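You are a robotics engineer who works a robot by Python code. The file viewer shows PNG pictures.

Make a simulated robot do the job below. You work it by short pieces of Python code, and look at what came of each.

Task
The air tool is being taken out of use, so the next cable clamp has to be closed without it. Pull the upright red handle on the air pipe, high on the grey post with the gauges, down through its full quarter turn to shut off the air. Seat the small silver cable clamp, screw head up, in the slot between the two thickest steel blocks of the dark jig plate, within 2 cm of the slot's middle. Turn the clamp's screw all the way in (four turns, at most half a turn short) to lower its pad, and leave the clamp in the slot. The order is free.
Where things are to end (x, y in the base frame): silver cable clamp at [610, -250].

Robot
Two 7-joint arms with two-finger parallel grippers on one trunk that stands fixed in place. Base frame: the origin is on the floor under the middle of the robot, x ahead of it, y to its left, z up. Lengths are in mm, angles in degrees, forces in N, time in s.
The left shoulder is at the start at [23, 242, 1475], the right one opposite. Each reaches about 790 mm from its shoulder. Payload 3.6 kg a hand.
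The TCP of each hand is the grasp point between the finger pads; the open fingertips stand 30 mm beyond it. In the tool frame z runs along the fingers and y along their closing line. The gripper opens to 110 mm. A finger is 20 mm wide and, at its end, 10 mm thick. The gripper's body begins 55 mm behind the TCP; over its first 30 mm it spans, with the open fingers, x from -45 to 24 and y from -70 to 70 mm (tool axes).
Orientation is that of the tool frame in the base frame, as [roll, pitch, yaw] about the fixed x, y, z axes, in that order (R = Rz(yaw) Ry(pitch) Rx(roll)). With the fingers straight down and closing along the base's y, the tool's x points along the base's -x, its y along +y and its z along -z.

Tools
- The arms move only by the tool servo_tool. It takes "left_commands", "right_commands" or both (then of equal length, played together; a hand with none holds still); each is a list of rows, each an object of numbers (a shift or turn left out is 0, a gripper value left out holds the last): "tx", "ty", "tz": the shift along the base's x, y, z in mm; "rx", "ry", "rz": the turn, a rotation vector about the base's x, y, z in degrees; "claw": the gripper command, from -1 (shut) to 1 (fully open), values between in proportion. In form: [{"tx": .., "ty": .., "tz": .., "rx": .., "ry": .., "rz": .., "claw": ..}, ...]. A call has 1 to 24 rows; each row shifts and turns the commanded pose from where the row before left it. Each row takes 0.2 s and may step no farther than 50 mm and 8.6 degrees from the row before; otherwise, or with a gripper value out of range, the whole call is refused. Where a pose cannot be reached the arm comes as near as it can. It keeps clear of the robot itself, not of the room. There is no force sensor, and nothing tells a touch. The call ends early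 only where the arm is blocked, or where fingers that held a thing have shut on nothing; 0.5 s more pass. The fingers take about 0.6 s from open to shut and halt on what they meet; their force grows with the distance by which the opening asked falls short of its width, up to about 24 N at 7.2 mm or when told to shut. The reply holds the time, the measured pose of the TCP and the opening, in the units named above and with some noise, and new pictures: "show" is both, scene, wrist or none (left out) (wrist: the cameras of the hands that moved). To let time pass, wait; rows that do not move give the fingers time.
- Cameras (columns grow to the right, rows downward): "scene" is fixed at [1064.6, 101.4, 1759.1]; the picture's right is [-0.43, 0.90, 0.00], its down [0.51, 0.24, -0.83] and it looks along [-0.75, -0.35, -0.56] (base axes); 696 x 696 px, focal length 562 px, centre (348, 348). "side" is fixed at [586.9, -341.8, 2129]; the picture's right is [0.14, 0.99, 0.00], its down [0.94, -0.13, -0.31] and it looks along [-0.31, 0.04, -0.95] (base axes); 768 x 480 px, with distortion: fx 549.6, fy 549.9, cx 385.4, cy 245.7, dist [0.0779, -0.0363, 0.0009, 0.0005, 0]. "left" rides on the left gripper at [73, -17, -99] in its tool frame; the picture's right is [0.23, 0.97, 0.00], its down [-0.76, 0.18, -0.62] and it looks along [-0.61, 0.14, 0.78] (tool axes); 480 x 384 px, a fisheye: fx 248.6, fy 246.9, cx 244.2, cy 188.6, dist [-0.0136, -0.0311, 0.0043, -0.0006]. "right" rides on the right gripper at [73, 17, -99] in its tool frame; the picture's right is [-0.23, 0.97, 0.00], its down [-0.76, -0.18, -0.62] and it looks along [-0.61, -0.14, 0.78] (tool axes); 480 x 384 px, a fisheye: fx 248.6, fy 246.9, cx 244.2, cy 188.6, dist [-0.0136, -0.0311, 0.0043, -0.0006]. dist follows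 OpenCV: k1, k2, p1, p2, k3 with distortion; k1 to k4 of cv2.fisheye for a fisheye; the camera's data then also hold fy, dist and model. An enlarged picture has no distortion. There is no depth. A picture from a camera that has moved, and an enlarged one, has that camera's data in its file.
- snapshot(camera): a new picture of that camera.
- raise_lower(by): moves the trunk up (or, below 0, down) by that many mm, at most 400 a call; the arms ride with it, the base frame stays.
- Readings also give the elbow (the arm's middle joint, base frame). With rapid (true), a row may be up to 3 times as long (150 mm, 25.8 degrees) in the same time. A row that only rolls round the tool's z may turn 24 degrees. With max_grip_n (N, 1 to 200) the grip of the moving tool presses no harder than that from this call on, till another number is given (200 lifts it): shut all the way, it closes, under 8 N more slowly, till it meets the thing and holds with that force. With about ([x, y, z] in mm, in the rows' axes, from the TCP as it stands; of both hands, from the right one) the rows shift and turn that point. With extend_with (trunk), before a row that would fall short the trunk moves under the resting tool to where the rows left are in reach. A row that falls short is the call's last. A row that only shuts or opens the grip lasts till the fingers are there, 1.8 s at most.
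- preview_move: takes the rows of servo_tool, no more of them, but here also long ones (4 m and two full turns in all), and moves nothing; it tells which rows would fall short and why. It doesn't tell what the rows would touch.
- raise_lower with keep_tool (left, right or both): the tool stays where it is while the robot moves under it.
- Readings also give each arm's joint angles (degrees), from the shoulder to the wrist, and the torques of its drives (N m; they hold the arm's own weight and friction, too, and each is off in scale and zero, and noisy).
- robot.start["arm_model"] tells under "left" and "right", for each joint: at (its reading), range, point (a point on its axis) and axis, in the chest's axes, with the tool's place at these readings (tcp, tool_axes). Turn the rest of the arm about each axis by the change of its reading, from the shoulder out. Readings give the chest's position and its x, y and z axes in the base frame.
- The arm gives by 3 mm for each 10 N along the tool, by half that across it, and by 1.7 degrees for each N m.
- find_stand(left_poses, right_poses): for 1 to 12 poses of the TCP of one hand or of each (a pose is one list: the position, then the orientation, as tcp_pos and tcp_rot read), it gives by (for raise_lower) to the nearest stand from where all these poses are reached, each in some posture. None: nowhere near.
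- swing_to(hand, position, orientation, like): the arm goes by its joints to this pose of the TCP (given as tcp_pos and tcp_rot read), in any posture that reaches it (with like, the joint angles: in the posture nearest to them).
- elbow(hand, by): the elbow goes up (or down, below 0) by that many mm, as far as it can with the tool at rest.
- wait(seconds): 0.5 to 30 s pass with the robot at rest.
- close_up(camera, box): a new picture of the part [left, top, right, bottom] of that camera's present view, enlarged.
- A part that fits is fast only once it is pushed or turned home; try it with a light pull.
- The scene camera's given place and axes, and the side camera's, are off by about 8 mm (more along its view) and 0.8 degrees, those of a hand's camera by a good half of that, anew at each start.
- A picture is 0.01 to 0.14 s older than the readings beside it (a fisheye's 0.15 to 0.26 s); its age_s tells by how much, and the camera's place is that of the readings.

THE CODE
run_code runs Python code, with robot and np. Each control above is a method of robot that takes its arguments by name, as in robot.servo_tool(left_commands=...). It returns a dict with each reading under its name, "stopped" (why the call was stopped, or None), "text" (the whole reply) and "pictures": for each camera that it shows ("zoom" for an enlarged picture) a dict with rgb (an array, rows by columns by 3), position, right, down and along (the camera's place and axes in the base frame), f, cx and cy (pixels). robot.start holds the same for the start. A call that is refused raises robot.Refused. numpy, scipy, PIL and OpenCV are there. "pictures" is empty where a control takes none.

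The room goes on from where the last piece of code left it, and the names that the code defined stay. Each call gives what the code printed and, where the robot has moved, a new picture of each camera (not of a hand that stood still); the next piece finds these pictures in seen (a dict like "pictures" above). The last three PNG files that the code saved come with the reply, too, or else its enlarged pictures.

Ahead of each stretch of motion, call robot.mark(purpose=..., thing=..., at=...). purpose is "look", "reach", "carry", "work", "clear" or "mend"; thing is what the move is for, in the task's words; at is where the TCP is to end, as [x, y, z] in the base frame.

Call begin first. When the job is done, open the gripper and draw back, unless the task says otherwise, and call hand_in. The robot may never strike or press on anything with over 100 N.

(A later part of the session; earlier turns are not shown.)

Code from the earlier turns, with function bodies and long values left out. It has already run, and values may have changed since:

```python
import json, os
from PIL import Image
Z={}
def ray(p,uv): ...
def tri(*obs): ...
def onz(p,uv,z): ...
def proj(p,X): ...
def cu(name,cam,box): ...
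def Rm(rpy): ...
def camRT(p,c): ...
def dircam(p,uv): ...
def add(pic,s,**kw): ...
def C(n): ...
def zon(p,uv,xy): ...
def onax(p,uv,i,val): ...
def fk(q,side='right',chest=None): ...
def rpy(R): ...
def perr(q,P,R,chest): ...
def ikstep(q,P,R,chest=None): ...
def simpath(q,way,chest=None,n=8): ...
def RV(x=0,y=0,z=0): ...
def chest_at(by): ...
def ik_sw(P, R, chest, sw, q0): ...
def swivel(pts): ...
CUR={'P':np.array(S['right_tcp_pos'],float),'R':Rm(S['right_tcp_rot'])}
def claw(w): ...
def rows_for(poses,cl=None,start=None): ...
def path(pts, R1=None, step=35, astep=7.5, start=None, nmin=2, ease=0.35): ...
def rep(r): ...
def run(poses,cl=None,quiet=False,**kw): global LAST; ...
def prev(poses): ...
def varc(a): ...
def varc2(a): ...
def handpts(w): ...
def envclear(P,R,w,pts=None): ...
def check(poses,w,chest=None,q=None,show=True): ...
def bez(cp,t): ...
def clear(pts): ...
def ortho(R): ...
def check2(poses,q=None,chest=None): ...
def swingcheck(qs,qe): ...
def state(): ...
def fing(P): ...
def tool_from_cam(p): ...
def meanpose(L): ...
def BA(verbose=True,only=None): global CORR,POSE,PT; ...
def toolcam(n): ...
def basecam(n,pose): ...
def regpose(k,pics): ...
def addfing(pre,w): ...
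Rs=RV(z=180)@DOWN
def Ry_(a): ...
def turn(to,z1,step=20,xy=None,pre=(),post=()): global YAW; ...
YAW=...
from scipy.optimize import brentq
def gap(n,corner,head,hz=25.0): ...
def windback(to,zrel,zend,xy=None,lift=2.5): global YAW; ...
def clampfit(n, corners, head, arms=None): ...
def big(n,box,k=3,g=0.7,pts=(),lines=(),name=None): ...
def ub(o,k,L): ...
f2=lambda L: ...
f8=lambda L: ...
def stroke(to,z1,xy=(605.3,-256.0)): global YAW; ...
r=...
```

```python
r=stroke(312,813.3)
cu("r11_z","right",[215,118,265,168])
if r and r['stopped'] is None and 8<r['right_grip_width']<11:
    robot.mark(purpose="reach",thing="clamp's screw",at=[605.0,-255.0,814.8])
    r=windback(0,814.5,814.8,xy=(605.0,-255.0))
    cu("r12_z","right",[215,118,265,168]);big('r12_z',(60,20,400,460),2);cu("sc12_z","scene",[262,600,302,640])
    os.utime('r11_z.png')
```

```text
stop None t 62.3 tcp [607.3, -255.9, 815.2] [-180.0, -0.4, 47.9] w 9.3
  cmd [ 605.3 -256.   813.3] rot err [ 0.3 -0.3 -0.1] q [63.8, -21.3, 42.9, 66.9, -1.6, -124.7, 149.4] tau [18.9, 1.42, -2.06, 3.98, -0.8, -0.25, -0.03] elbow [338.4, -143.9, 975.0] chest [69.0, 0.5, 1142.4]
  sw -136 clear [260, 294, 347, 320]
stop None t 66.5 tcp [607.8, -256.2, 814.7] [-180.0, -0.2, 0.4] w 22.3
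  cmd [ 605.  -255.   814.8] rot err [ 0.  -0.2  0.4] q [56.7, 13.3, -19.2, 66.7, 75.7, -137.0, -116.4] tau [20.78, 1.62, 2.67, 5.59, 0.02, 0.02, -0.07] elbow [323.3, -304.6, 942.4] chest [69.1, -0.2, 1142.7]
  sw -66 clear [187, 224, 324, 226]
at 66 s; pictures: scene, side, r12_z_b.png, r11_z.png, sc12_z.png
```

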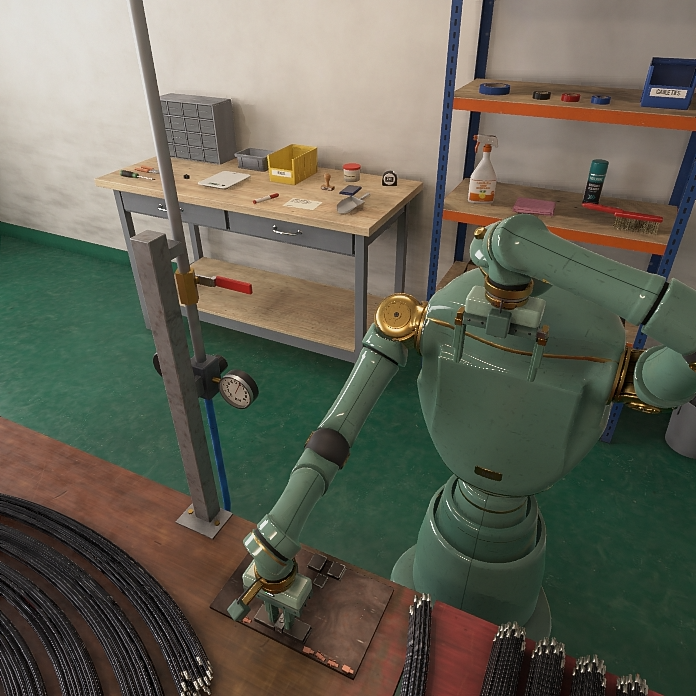

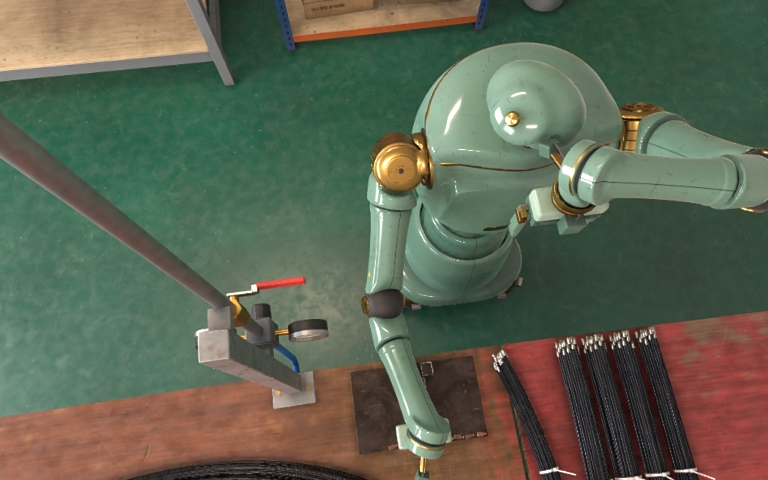

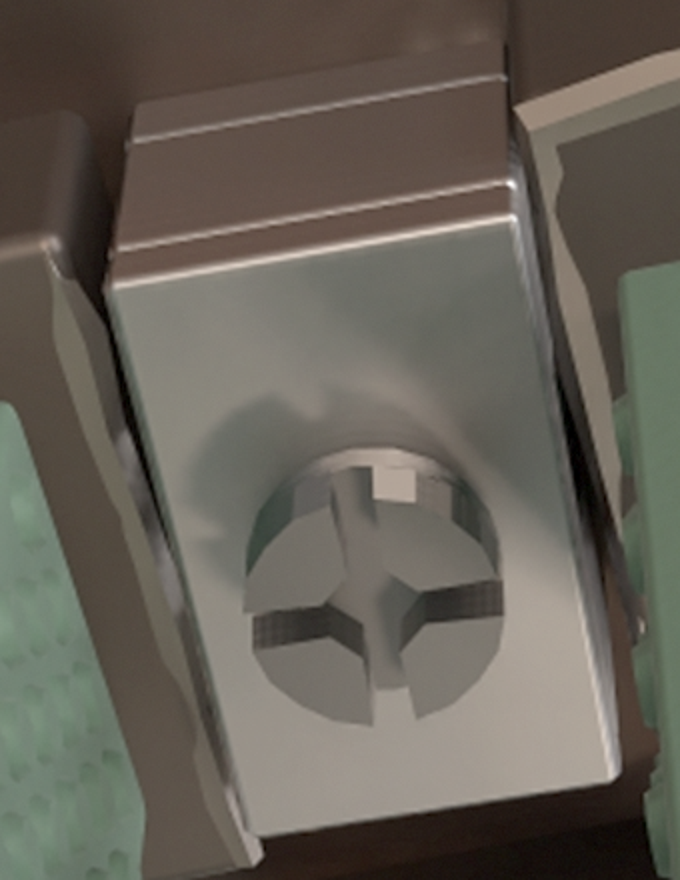

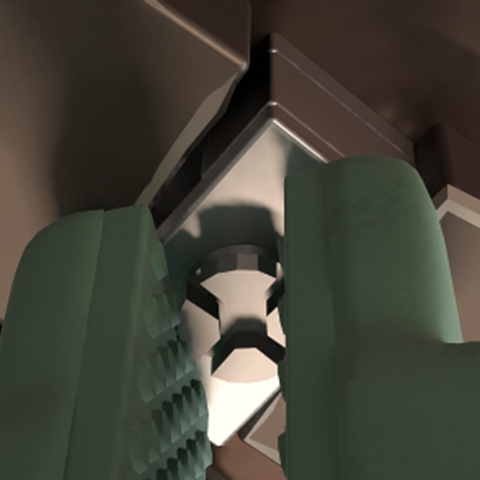

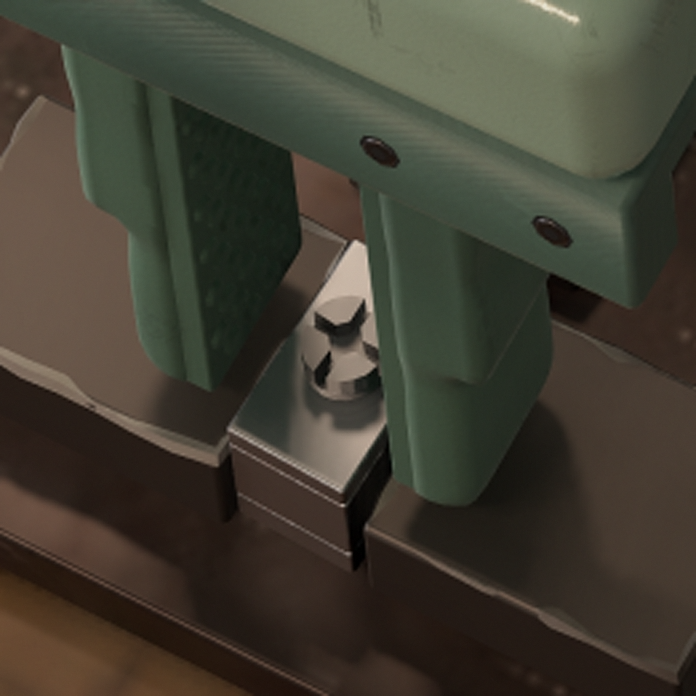

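```python
m=clampfit('r12_z',f8([(111,289),(515,217),(616,779),(256,838)]),f8([(375,614)])[0],f8([(252,648),(503,615)]));print(m)
if 4.6<m['head_h']<5.6 and 30.3<m['z']<32.2:
    r=stroke(312,813.3)
    cu("r13_z","right",[215,118,265,168])
    if r and r['stopped'] is None and 8<r['right_grip_width']<11:
        robot.mark(purpose="reach",thing="clamp's screw",at=[605.0,-255.0,814.6])
        r=windback(0,814.5,814.6,xy=(605.0,-255.0))
        cu("r14_z","right",[215,118,265,168]);big('r14_z',(60,20,400,460),2);cu("sc14_z","scene",[262,600,302,640])
        os.utime('r13_z.png')
```

```text
{'xy': [-0.42, 0.22], 'z': 31.38, 'yaw': 2.0, 'rms': 0.5, 'head_h': 5.25, 'cross': 2.0}
stop None t 70.5 tcp [606.6, -256.0, 815.5] [-179.7, -0.4, 48.2] w 8.9
  cmd [ 605.3 -256.   813.3] rot err [ 0.5 -0.   0.2] q [63.6, -20.7, 41.8, 66.4, 0.1, -125.6, 150.3] tau [19.03, 0.9, -2.27, 4.61, -0.85, -0.09, -0.06] elbow [339.0, -150.4, 974.2] chest [68.9, 0.5, 1142.3]
  sw -135 clear [260, 294, 346, 320]
stop None t 74.4 tcp [606.3, -255.6, 813.7] [-179.9, 0.0, 0.3] w 22.1
  cmd [ 605.  -255.   814.6] rot err [0.1 0.  0.3] q [56.9, 13.4, -19.5, 66.6, 76.4, -137.3, -115.8] tau [21.92, 1.6, 2.61, 5.09, 0.05, 0.0, -0.05] elbow [328.2, -302.2, 943.3] chest [69.3, -0.2, 1142.1]
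  sw -66 clear [186, 224, 324, 226]
at 74 s; pictures: scene, side, r14_z_b.png, r13_z.png, sc14_z.png
```

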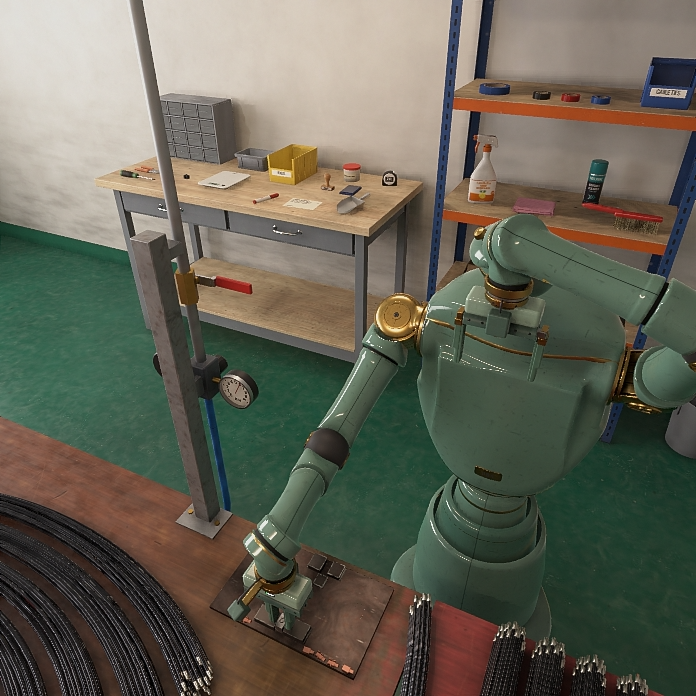

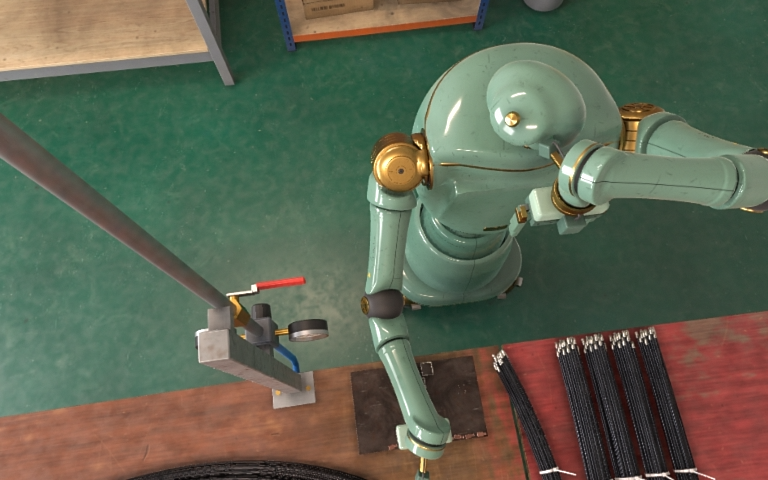

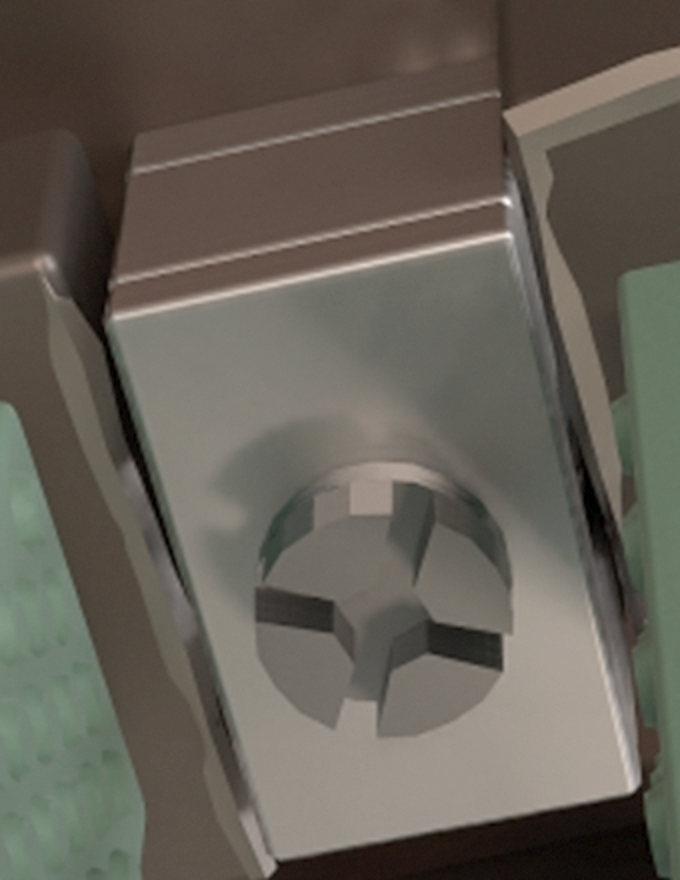

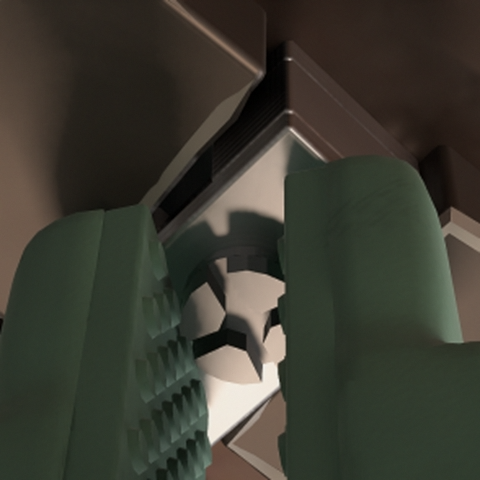

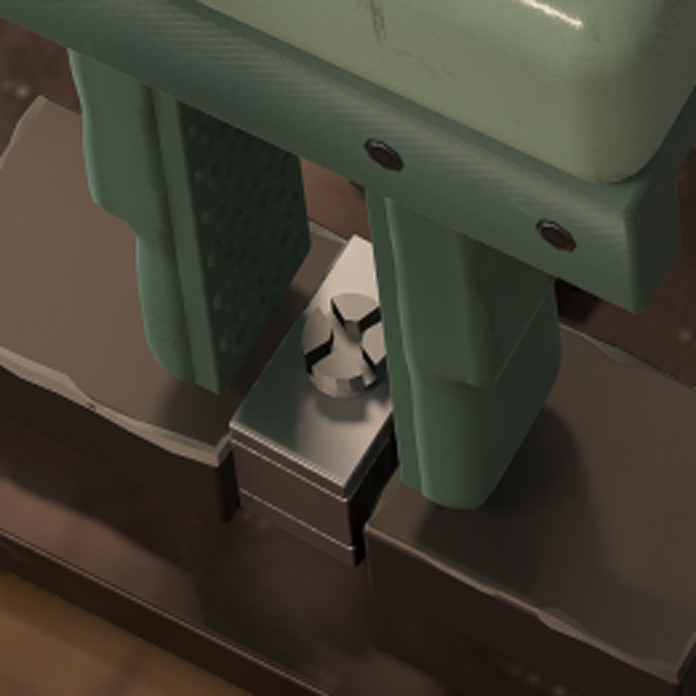

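```python
m=clampfit('r14_z',f8([(108,320),(510,236),(635,789),(276,861)]),f8([(383,628)])[0],f8([(255,621),(501,671)]));print(m)
if 4.1<m['head_h']<5.0 and 30.3<m['z']<32.0:
    r=stroke(282,813.3)
    cu("r15_z","right",[215,118,265,168]);big('r15_z',(60,20,400,460),2);cu("sc15_z","scene",[262,600,302,640])
```

```text
{'xy': [-1.18, 0.38], 'z': 30.97, 'yaw': -0.2, 'rms': 0.8, 'head_h': 4.72, 'cross': 26.1}
stop None t 78.1 tcp [606.7, -256.3, 814.7] [-179.9, -0.1, 77.7] w 9.1
  cmd [ 605.3 -256.   813.3] rot err [ 0.1  0.1 -0.3] q [61.2, -18.0, 35.3, 66.7, 8.5, -129.6, 125.8] tau [18.87, -1.08, -1.89, 3.88, -0.38, -0.27, 0.01] elbow [334.5, -164.5, 961.3] chest [69.1, 0.3, 1142.3]
  sw -129 clear [257, 293, 346, 317]
at 78 s; pictures: scene, right, side, r15_z.png, r15_z_b.png, sc15_z.png
```

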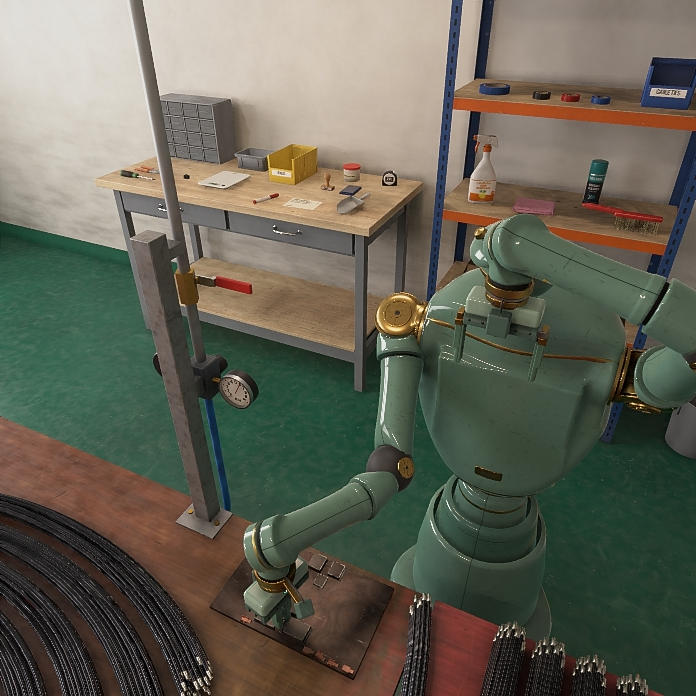

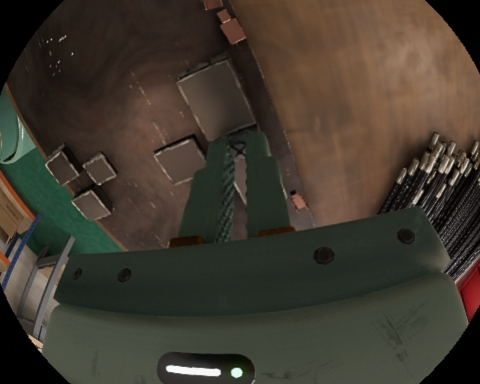

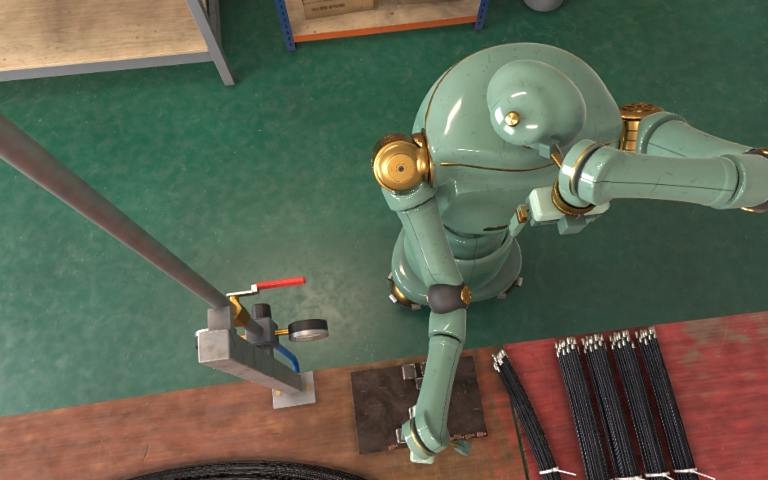

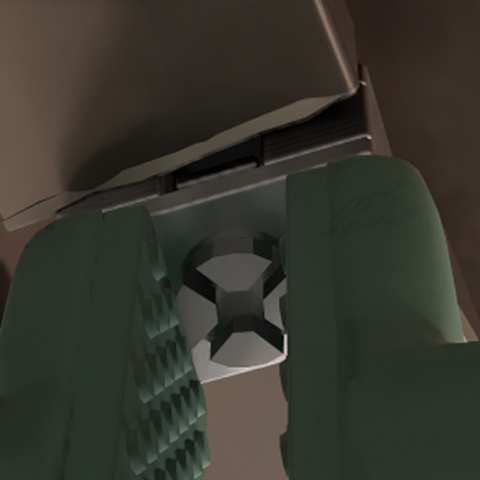

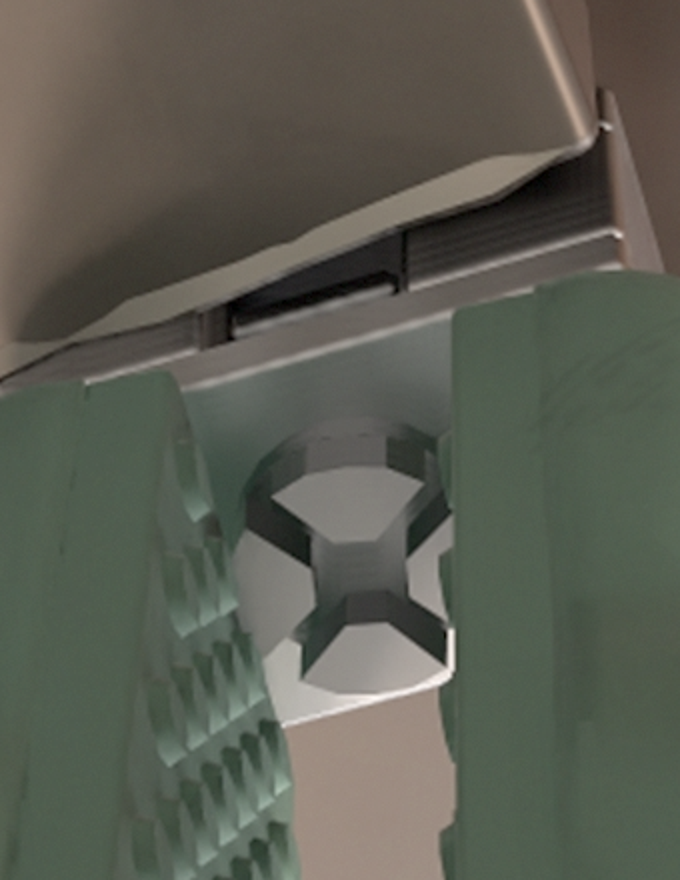

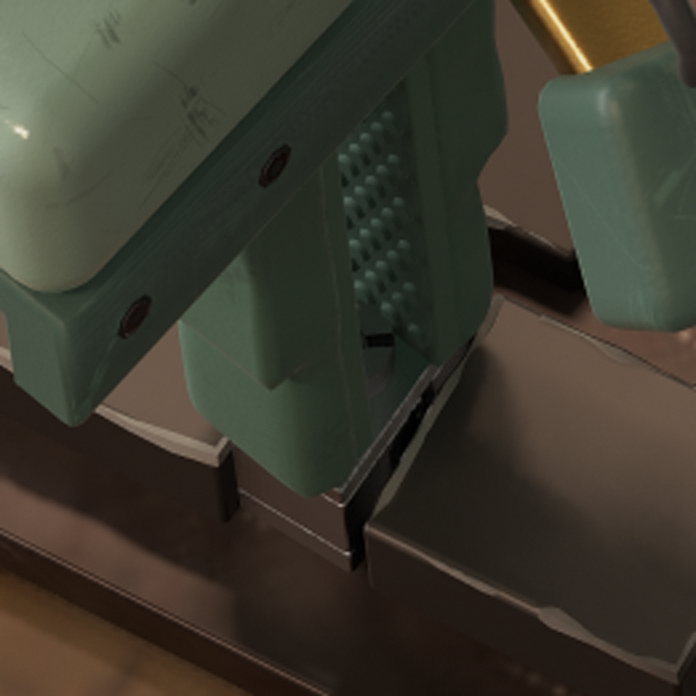

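```python
t=toolcam('r15_z')
def sidefit(n,near,far,head,arms):
  t=toolcam(n)
  for z in(30.2,31.0):
    N=np.array([onz(t,u,z) for u in f8(near)]);F=np.array([onz(t,u,z) for u in f8(far)])
    d=(N[1]-N[0]);d/=np.linalg.norm(d);nn=np.array([d[1],-d[0],0]);mid=(N.mean(0)+F.mean(0))@nn/2
    o,rr=ray(t,f8([head])[0]);H=o+rr*(mid-o@nn)/(rr@nn)
    A=[onz(t,u,H[2]) for u in f8(arms)];e=A[1]-A[0]
    print('width',round((N.mean(0)-F.mean(0))@nn,2),'head_h',round(z-H[2],2),'yaw',round(np.degrees(np.arctan2(d[1],d[0])),1),'cross',round(np.degrees(np.arctan2(e[1],e[0])-np.arctan2(d[1],d[0]))%90,1),H)
sidefit('r15_z',[(186,390),(615,266)],[(283,726),(440,683)],(360,582),[(247,527),(446,668)])
```

```text
width 15.49 head_h 4.15 yaw 85.2 cross 56.9 [ 1.14 -0.02 26.05]
width 15.59 head_h 4.17 yaw 85.2 cross 56.9 [ 0.7  -0.13 26.83]
at 78 s; pictures: none, as the robot has not moved
```

```python
ps=turn(320,813.3,step=13);t=prev(ps);print(t)
robot.mark(purpose="work",thing="clamp's screw",at=CUR['P'].tolist())
r=run(ps)
if r['stopped'] is None: YAW=320
cu("r16_z","right",[215,118,265,168]);big('r16_z',(60,20,400,460),2)
```

```text
every row is in reach
stop None t 79.2 tcp [604.5, -254.8, 814.2] [-179.8, 0.0, 40.0] w 9.0
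  cmd [ 605.3 -256.   813.3] rot err [ 0.2  0.1 -0. ] q [64.6, -21.6, 44.3, 66.4, -3.4, -124.1, 156.5] tau [20.1, 0.76, -2.61, 3.68, -0.45, 0.07, 0.02] elbow [341.0, -146.1, 977.5] chest [69.7, -0.2, 1141.4]
at 79 s; pictures: scene, right, side, r16_z.png, r16_z_b.png
```

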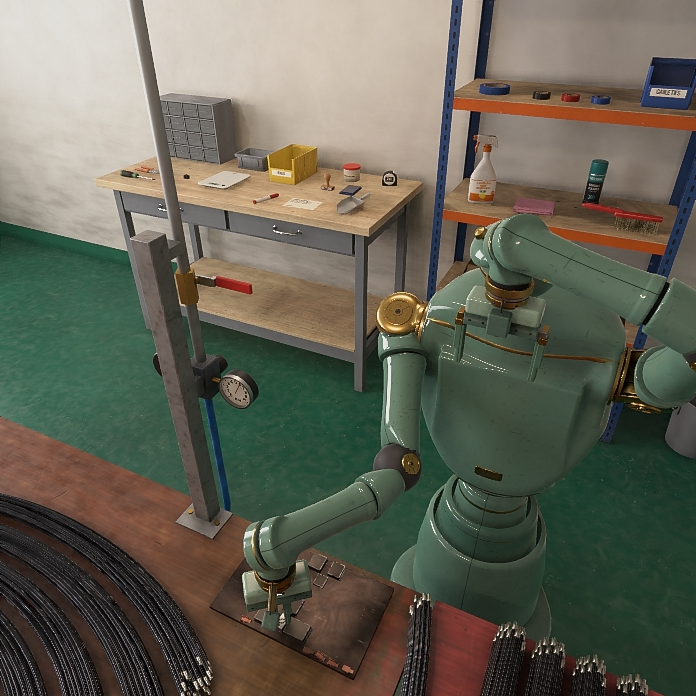

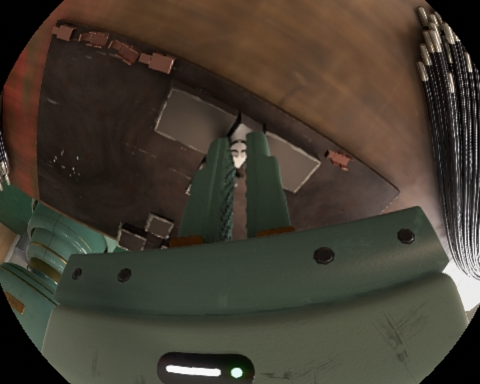

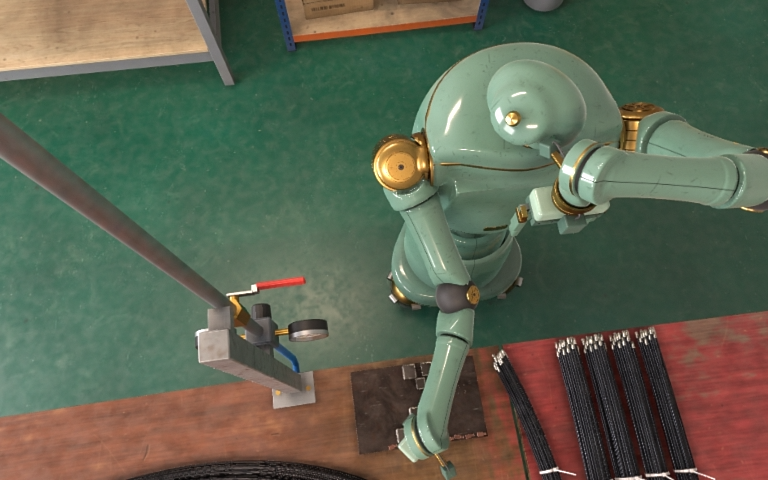

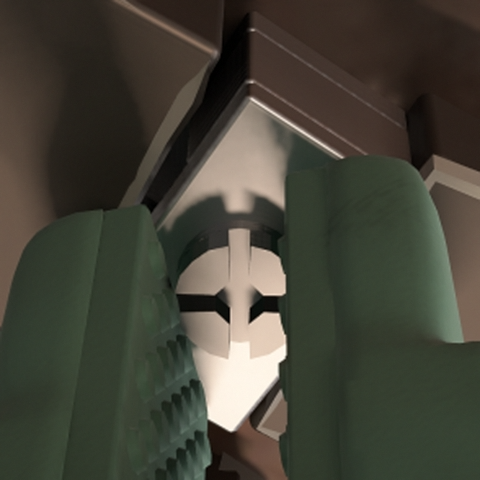

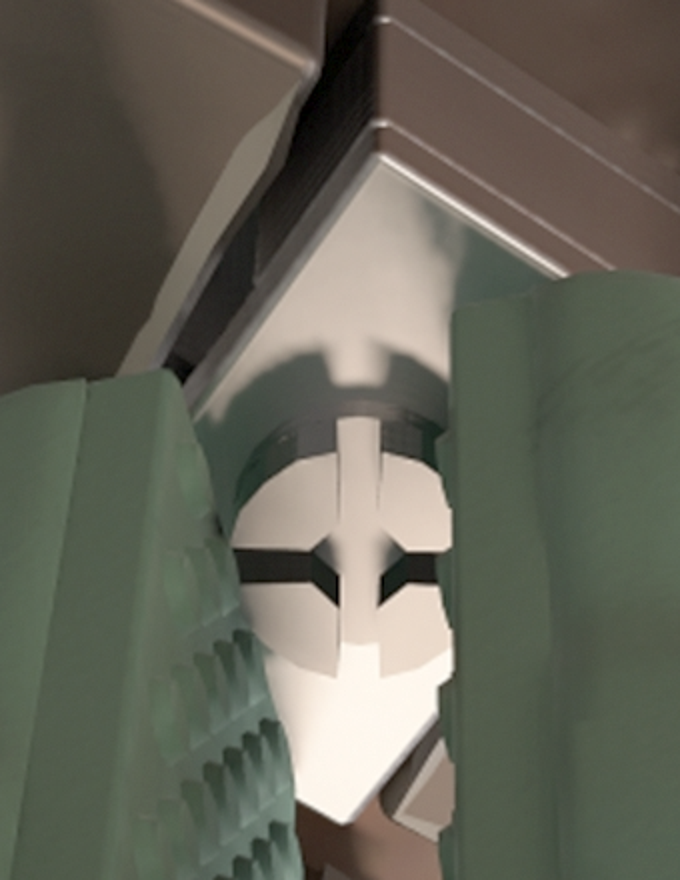

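```python
for n in('r9_z','r11_z','r13_z','r16_z'): big(n,(140,80,340,460),3,g=0.8)
def cat(ns,o):
    Image.fromarray(np.concatenate([np.array(Image.open(n+'_b.png')) for n in ns],1)).save(o)
cat(['r9_z','r11_z'],'cmpA.png');cat(['r13_z','r16_z'],'cmpB.png')
cu("sc16_z","scene",[268,606,298,636])
```

```text
at 79 s; pictures: cmpA.png, cmpB.png, sc16_z.png
```

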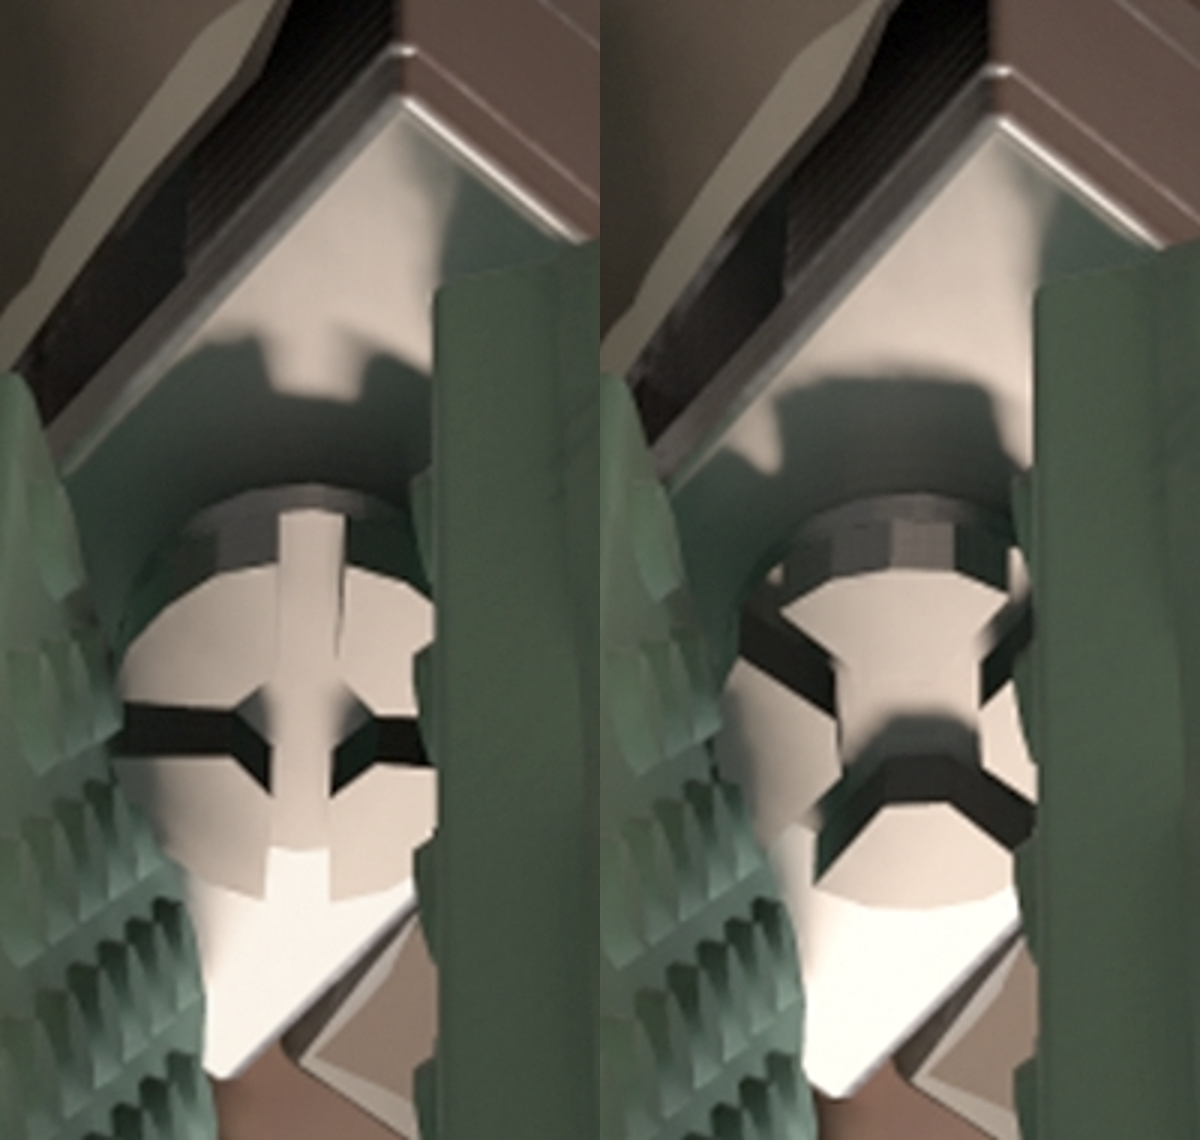

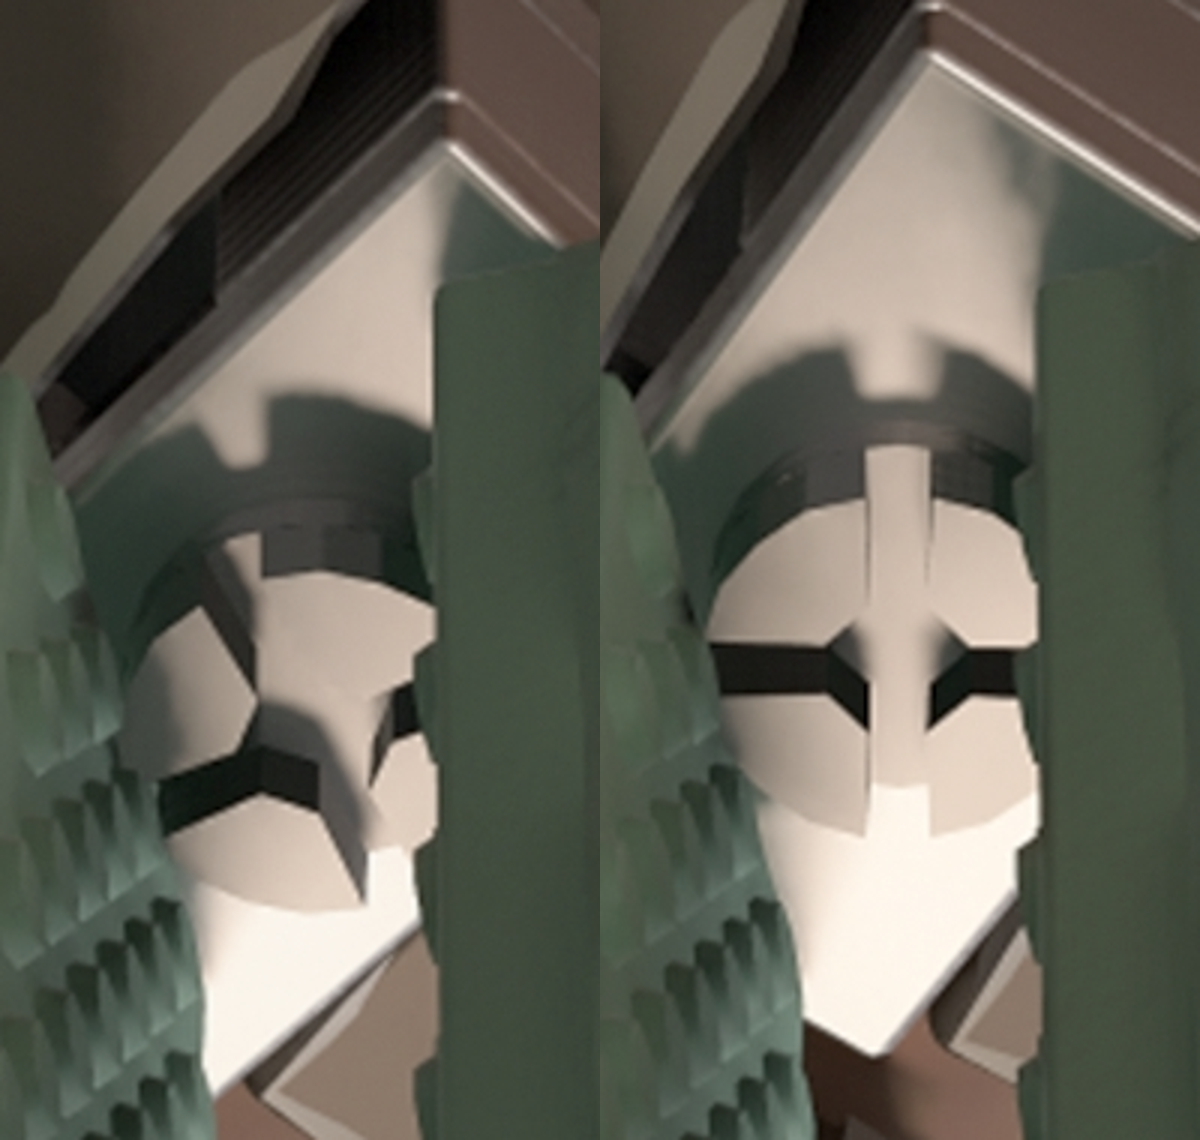

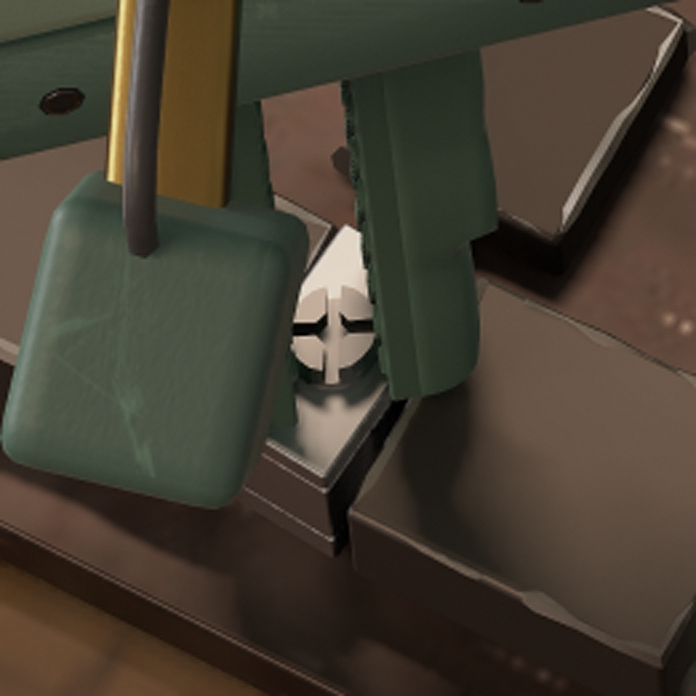

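```python
f3=lambda L:ub((140,80),3,L)
for n,near,far,ht,hb in(('r9_z',(405,100),(218,1080),(305,562),(300,903)),('r11_z',(400,121),(237,1098),(310,570),(315,910)),('r16_z',(333,53),(277,1056),(300,497),(298,838))):
    t=toolcam(n);A,B=[onz(t,u,30.5) for u in f3([near,far])];c=(A+B)/2
    hz=brentq(lambda z:np.mean([onz(t,u,z)[0] for u in f3([ht,hb])])-c[0],15,35)
    print(n,'diag',np.linalg.norm(A-B).round(2),'head_h',round(30.5-hz,2))
t=toolcam('r9_z');E=onz(t,f3([(312,562)])[0],24.7);print('head thickness',zon(t,f3([(312,484)])[0],E[:2])[2]-24.7)
```

```text
r9_z diag 29.66 head_h 5.88
r11_z diag 29.62 head_h 5.29
r16_z diag 29.67 head_h 4.34
head thickness 4.06358329596225
at 79 s; pictures: none, as the robot has not moved
```

```python
robot.mark(purpose="reach",thing="clamp's screw",at=[605.3,-255.1,814.9])
r=windback(0,814.5,814.9,xy=(605.6,-255.1))
cu("r17_z","right",[215,118,265,168]);big('r17_z',(60,20,400,460),2);cu("sc17_z","scene",[262,600,302,640])
```

```text
stop None t 83.2 tcp [605.9, -255.4, 815.8] [179.6, 0.2, 0.3] w 22.4
  cmd [ 605.6 -255.1  814.9] rot err [-0.4  0.2  0.3] q [57.0, 13.6, -20.2, 66.6, 76.7, -137.4, -115.3] tau [21.41, 1.97, 2.66, 5.0, -0.09, 0.0, -0.05] elbow [326.4, -305.0, 944.1] chest [70.2, -0.7, 1141.7]
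  sw -65 clear [186, 223, 323, 224]
at 83 s; pictures: scene, right, side, r17_z.png, r17_z_b.png, sc17_z.png
```

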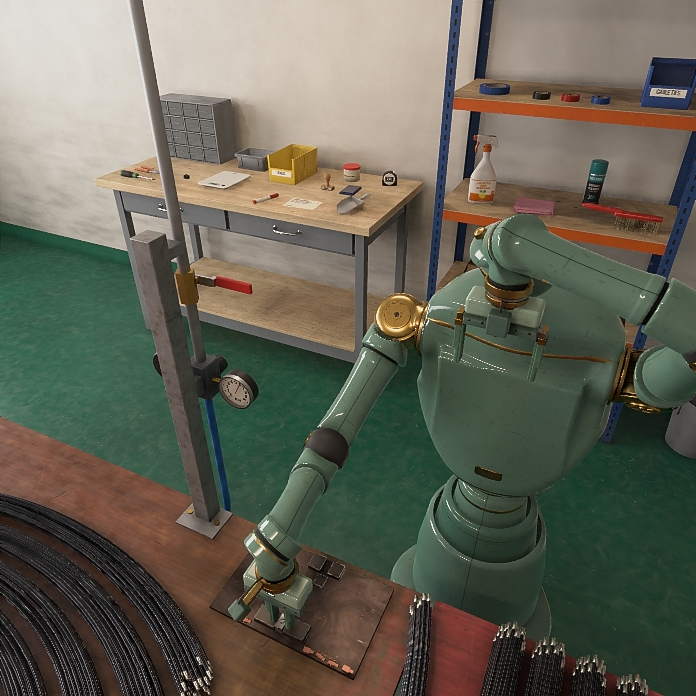

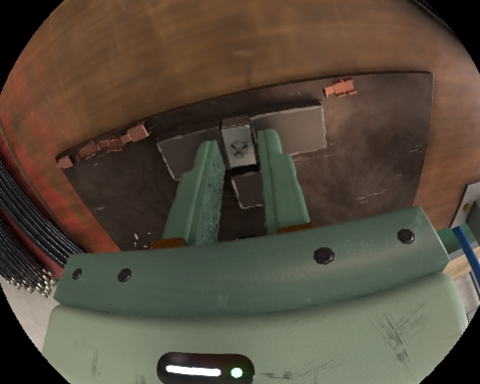

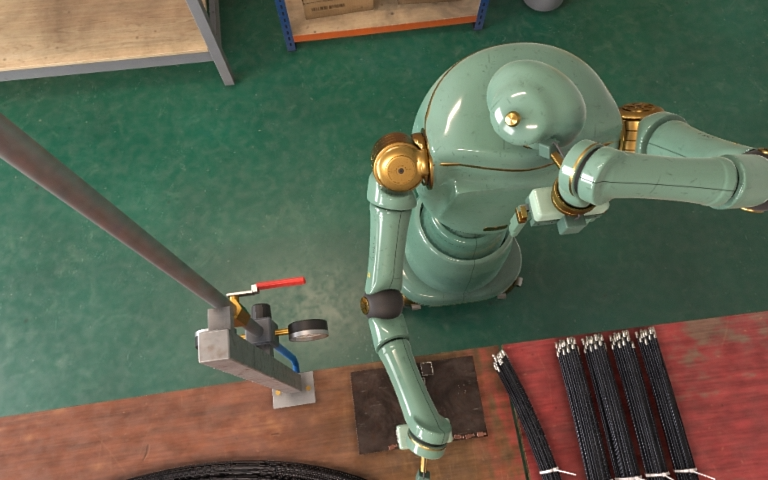

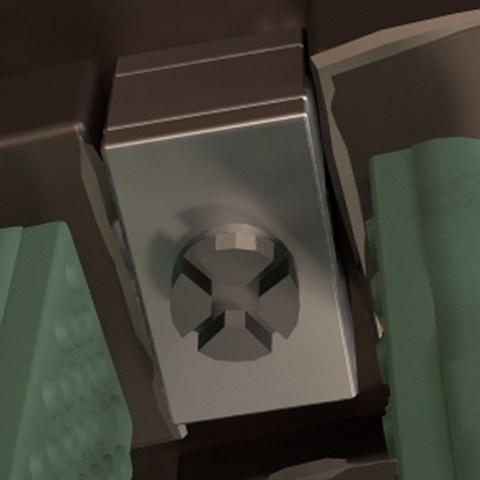

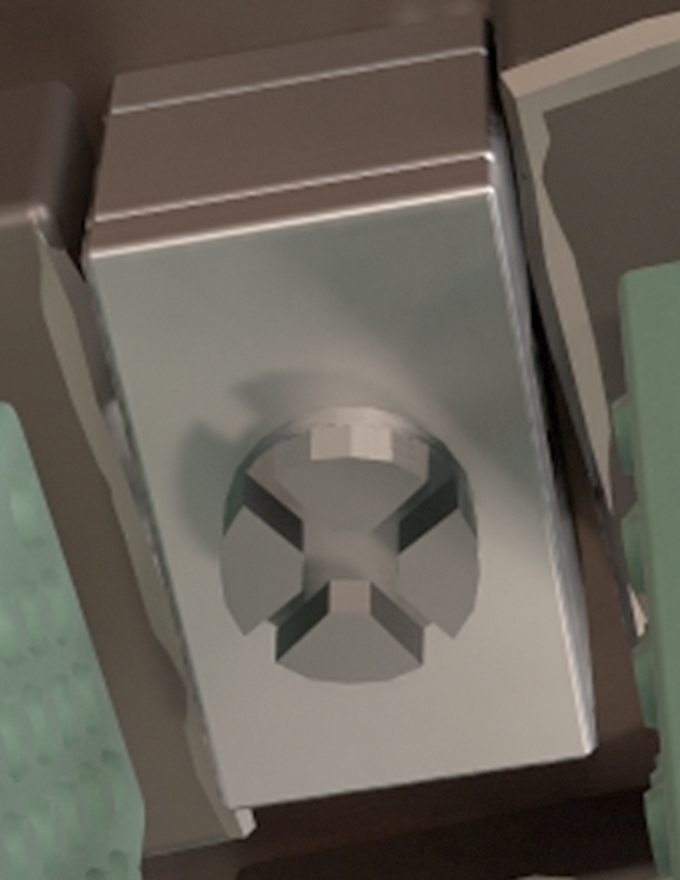

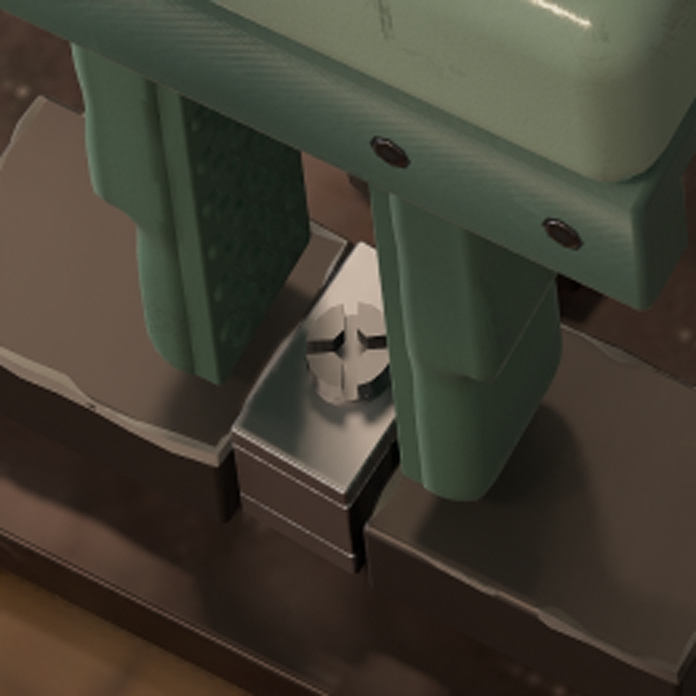

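```python
from scipy.ndimage import map_coordinates,gaussian_filter
INIT={'r2_z':(f2([(56,271),(411,194),(526,718),(201,784)]),f2([(301,580)])[0],f2([(193,617),(416,574)])),
'r8_z':(f8([(50,295),(446,206),(594,760),(230,840)]),f8([(328,626)])[0],f8([(200,636),(455,655)])),
'r10_z':(f8([(97,304),(494,230),(609,785),(245,848)]),f8([(361,632)])[0],f8([(248,570),(441,722)])),
'r12_z':(f8([(111,289),(515,217),(616,779),(256,838)]),f8([(375,614)])[0],f8([(252,648),(503,615)])),
'r14_z':(f8([(108,320),(510,236),(635,789),(276,861)]),f8([(383,628)])[0],f8([(255,621),(501,671)])),
'r17_z':(f8([(88,256),(491,190),(593,753),(229,808)]),f8([(350,570)])[0],f8([(243,504),(423,662)]))}
def precise(n):
    m=clampfit(n,*INIT[n]);t=toolcam(n);g=gaussian_filter(np.sqrt(Z[n]['rgb'].astype(float).mean(2)),.7)
    a=np.radians(m['yaw']);Rz=np.array([[np.cos(a),-np.sin(a)],[np.sin(a),np.cos(a)]])
    def samp(xy,h):
        X=np.c_[np.array(xy).reshape(-1,2)@Rz.T+m['xy'],np.full(np.size(xy)//2,m['z']-h)];u=proj(t,X)
        return map_coordinates(g,[u[:,1],u[:,0]],order=1)
    ds=np.arange(-.7,.701,.01);ys=np.linspace(-5.5,5.5,40)
    fr=np.array([samp(np.c_[np.full(40,12.8+d),ys],0).mean() for d in ds]);xf=12.8+ds[np.argmax(gaussian_filter(fr,3))]
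    bk=np.array([samp(np.c_[np.full(40,-12.8+d),ys],0).mean() for d in ds]);xb=-12.8+ds[np.argmax(np.gradient(gaussian_filter(bk,3)))]
    # far rim of the head's top, away from the slots
    an=np.array([x for x in np.arange(135,226,1.) if abs((x-m['cross']+45)%90-45)>14]);cx=(xf+xb)/2
    hs=m['head_h']+np.arange(-1,1.001,.01)
    rim=np.array([samp(np.c_[cx+4.97*np.cos(np.radians(an)),4.97*np.sin(np.radians(an))],h).mean() for h in hs])
    h=hs[10+np.argmax(np.abs(np.gradient(gaussian_filter(rim,4)))[10:-10])]
    print(n,m,'len',round(xf-xb,2),'h',round(h,2));return h
HH=[precise(n) for n in INIT];print(np.diff(HH))
```

```text
r2_z {'xy': [-0.26, -0.76], 'z': 52.23, 'yaw': 0.2, 'rms': 0.4, 'head_h': 7.17, 'cross': 0.5} len 25.79 h 7.34
r8_z {'xy': [0.32, -1.4], 'z': 31.17, 'yaw': -1.2, 'rms': 1.2, 'head_h': 6.56, 'cross': 18.8} len 25.56 h 6.59
r10_z {'xy': [-1.0, -0.46], 'z': 31.76, 'yaw': 1.3, 'rms': 0.8, 'head_h': 5.79, 'cross': 54.1} len 25.7 h 6.01
r12_z {'xy': [-0.42, 0.22], 'z': 31.38, 'yaw': 2.0, 'rms': 0.5, 'head_h': 5.25, 'cross': 2.0} len 25.7 h 5.41
r14_z {'xy': [-1.18, 0.38], 'z': 30.97, 'yaw': -0.2, 'rms': 0.8, 'head_h': 4.72, 'cross': 26.1} len 25.72 h 4.8
r17_z {'xy': [0.55, -0.57], 'z': 32.33, 'yaw': 2.5, 'rms': 0.5, 'head_h': 4.16, 'cross': 55.8} len 25.68 h 4.47
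[-0.75 -0.58 -0.6  -0.61 -0.33]
at 83 s; pictures: none, as the robot has not moved
```

```python
robot.mark(purpose="work",thing="clamp's screw",at=[605.8,-255.3,814.3])
Pg=np.array([605.8,-255.0,814.4])
ps=[(Pg,Rs),(Pg,Rs)]+[(Pg+np.array([0,-.4,-.1])*a/50,Ry_(a)) for a in(8,24,40,50)]
r=run(ps,[None,-1,None,None,None,None])
if r['stopped'] is None: YAW=50
cu("r18_z","right",[215,118,265,168]);big('r18_z',(60,20,400,460),2)
```

```text
stop None t 85.5 tcp [606.3, -254.8, 815.0] [-180.0, 0.0, -49.9] w 8.9
  cmd [ 605.8 -255.4  814.3] rot err [ 0.  -0.   0.1] q [55.7, 9.5, -12.6, 66.5, 70.6, -140.0, -68.1] tau [19.21, 1.92, 1.74, 5.1, -0.02, -0.23, -0.02] elbow [327.8, -285.8, 936.3] chest [69.8, 1.1, 1141.3]
at 85 s; pictures: scene, right, side, r18_z.png, r18_z_b.png
```

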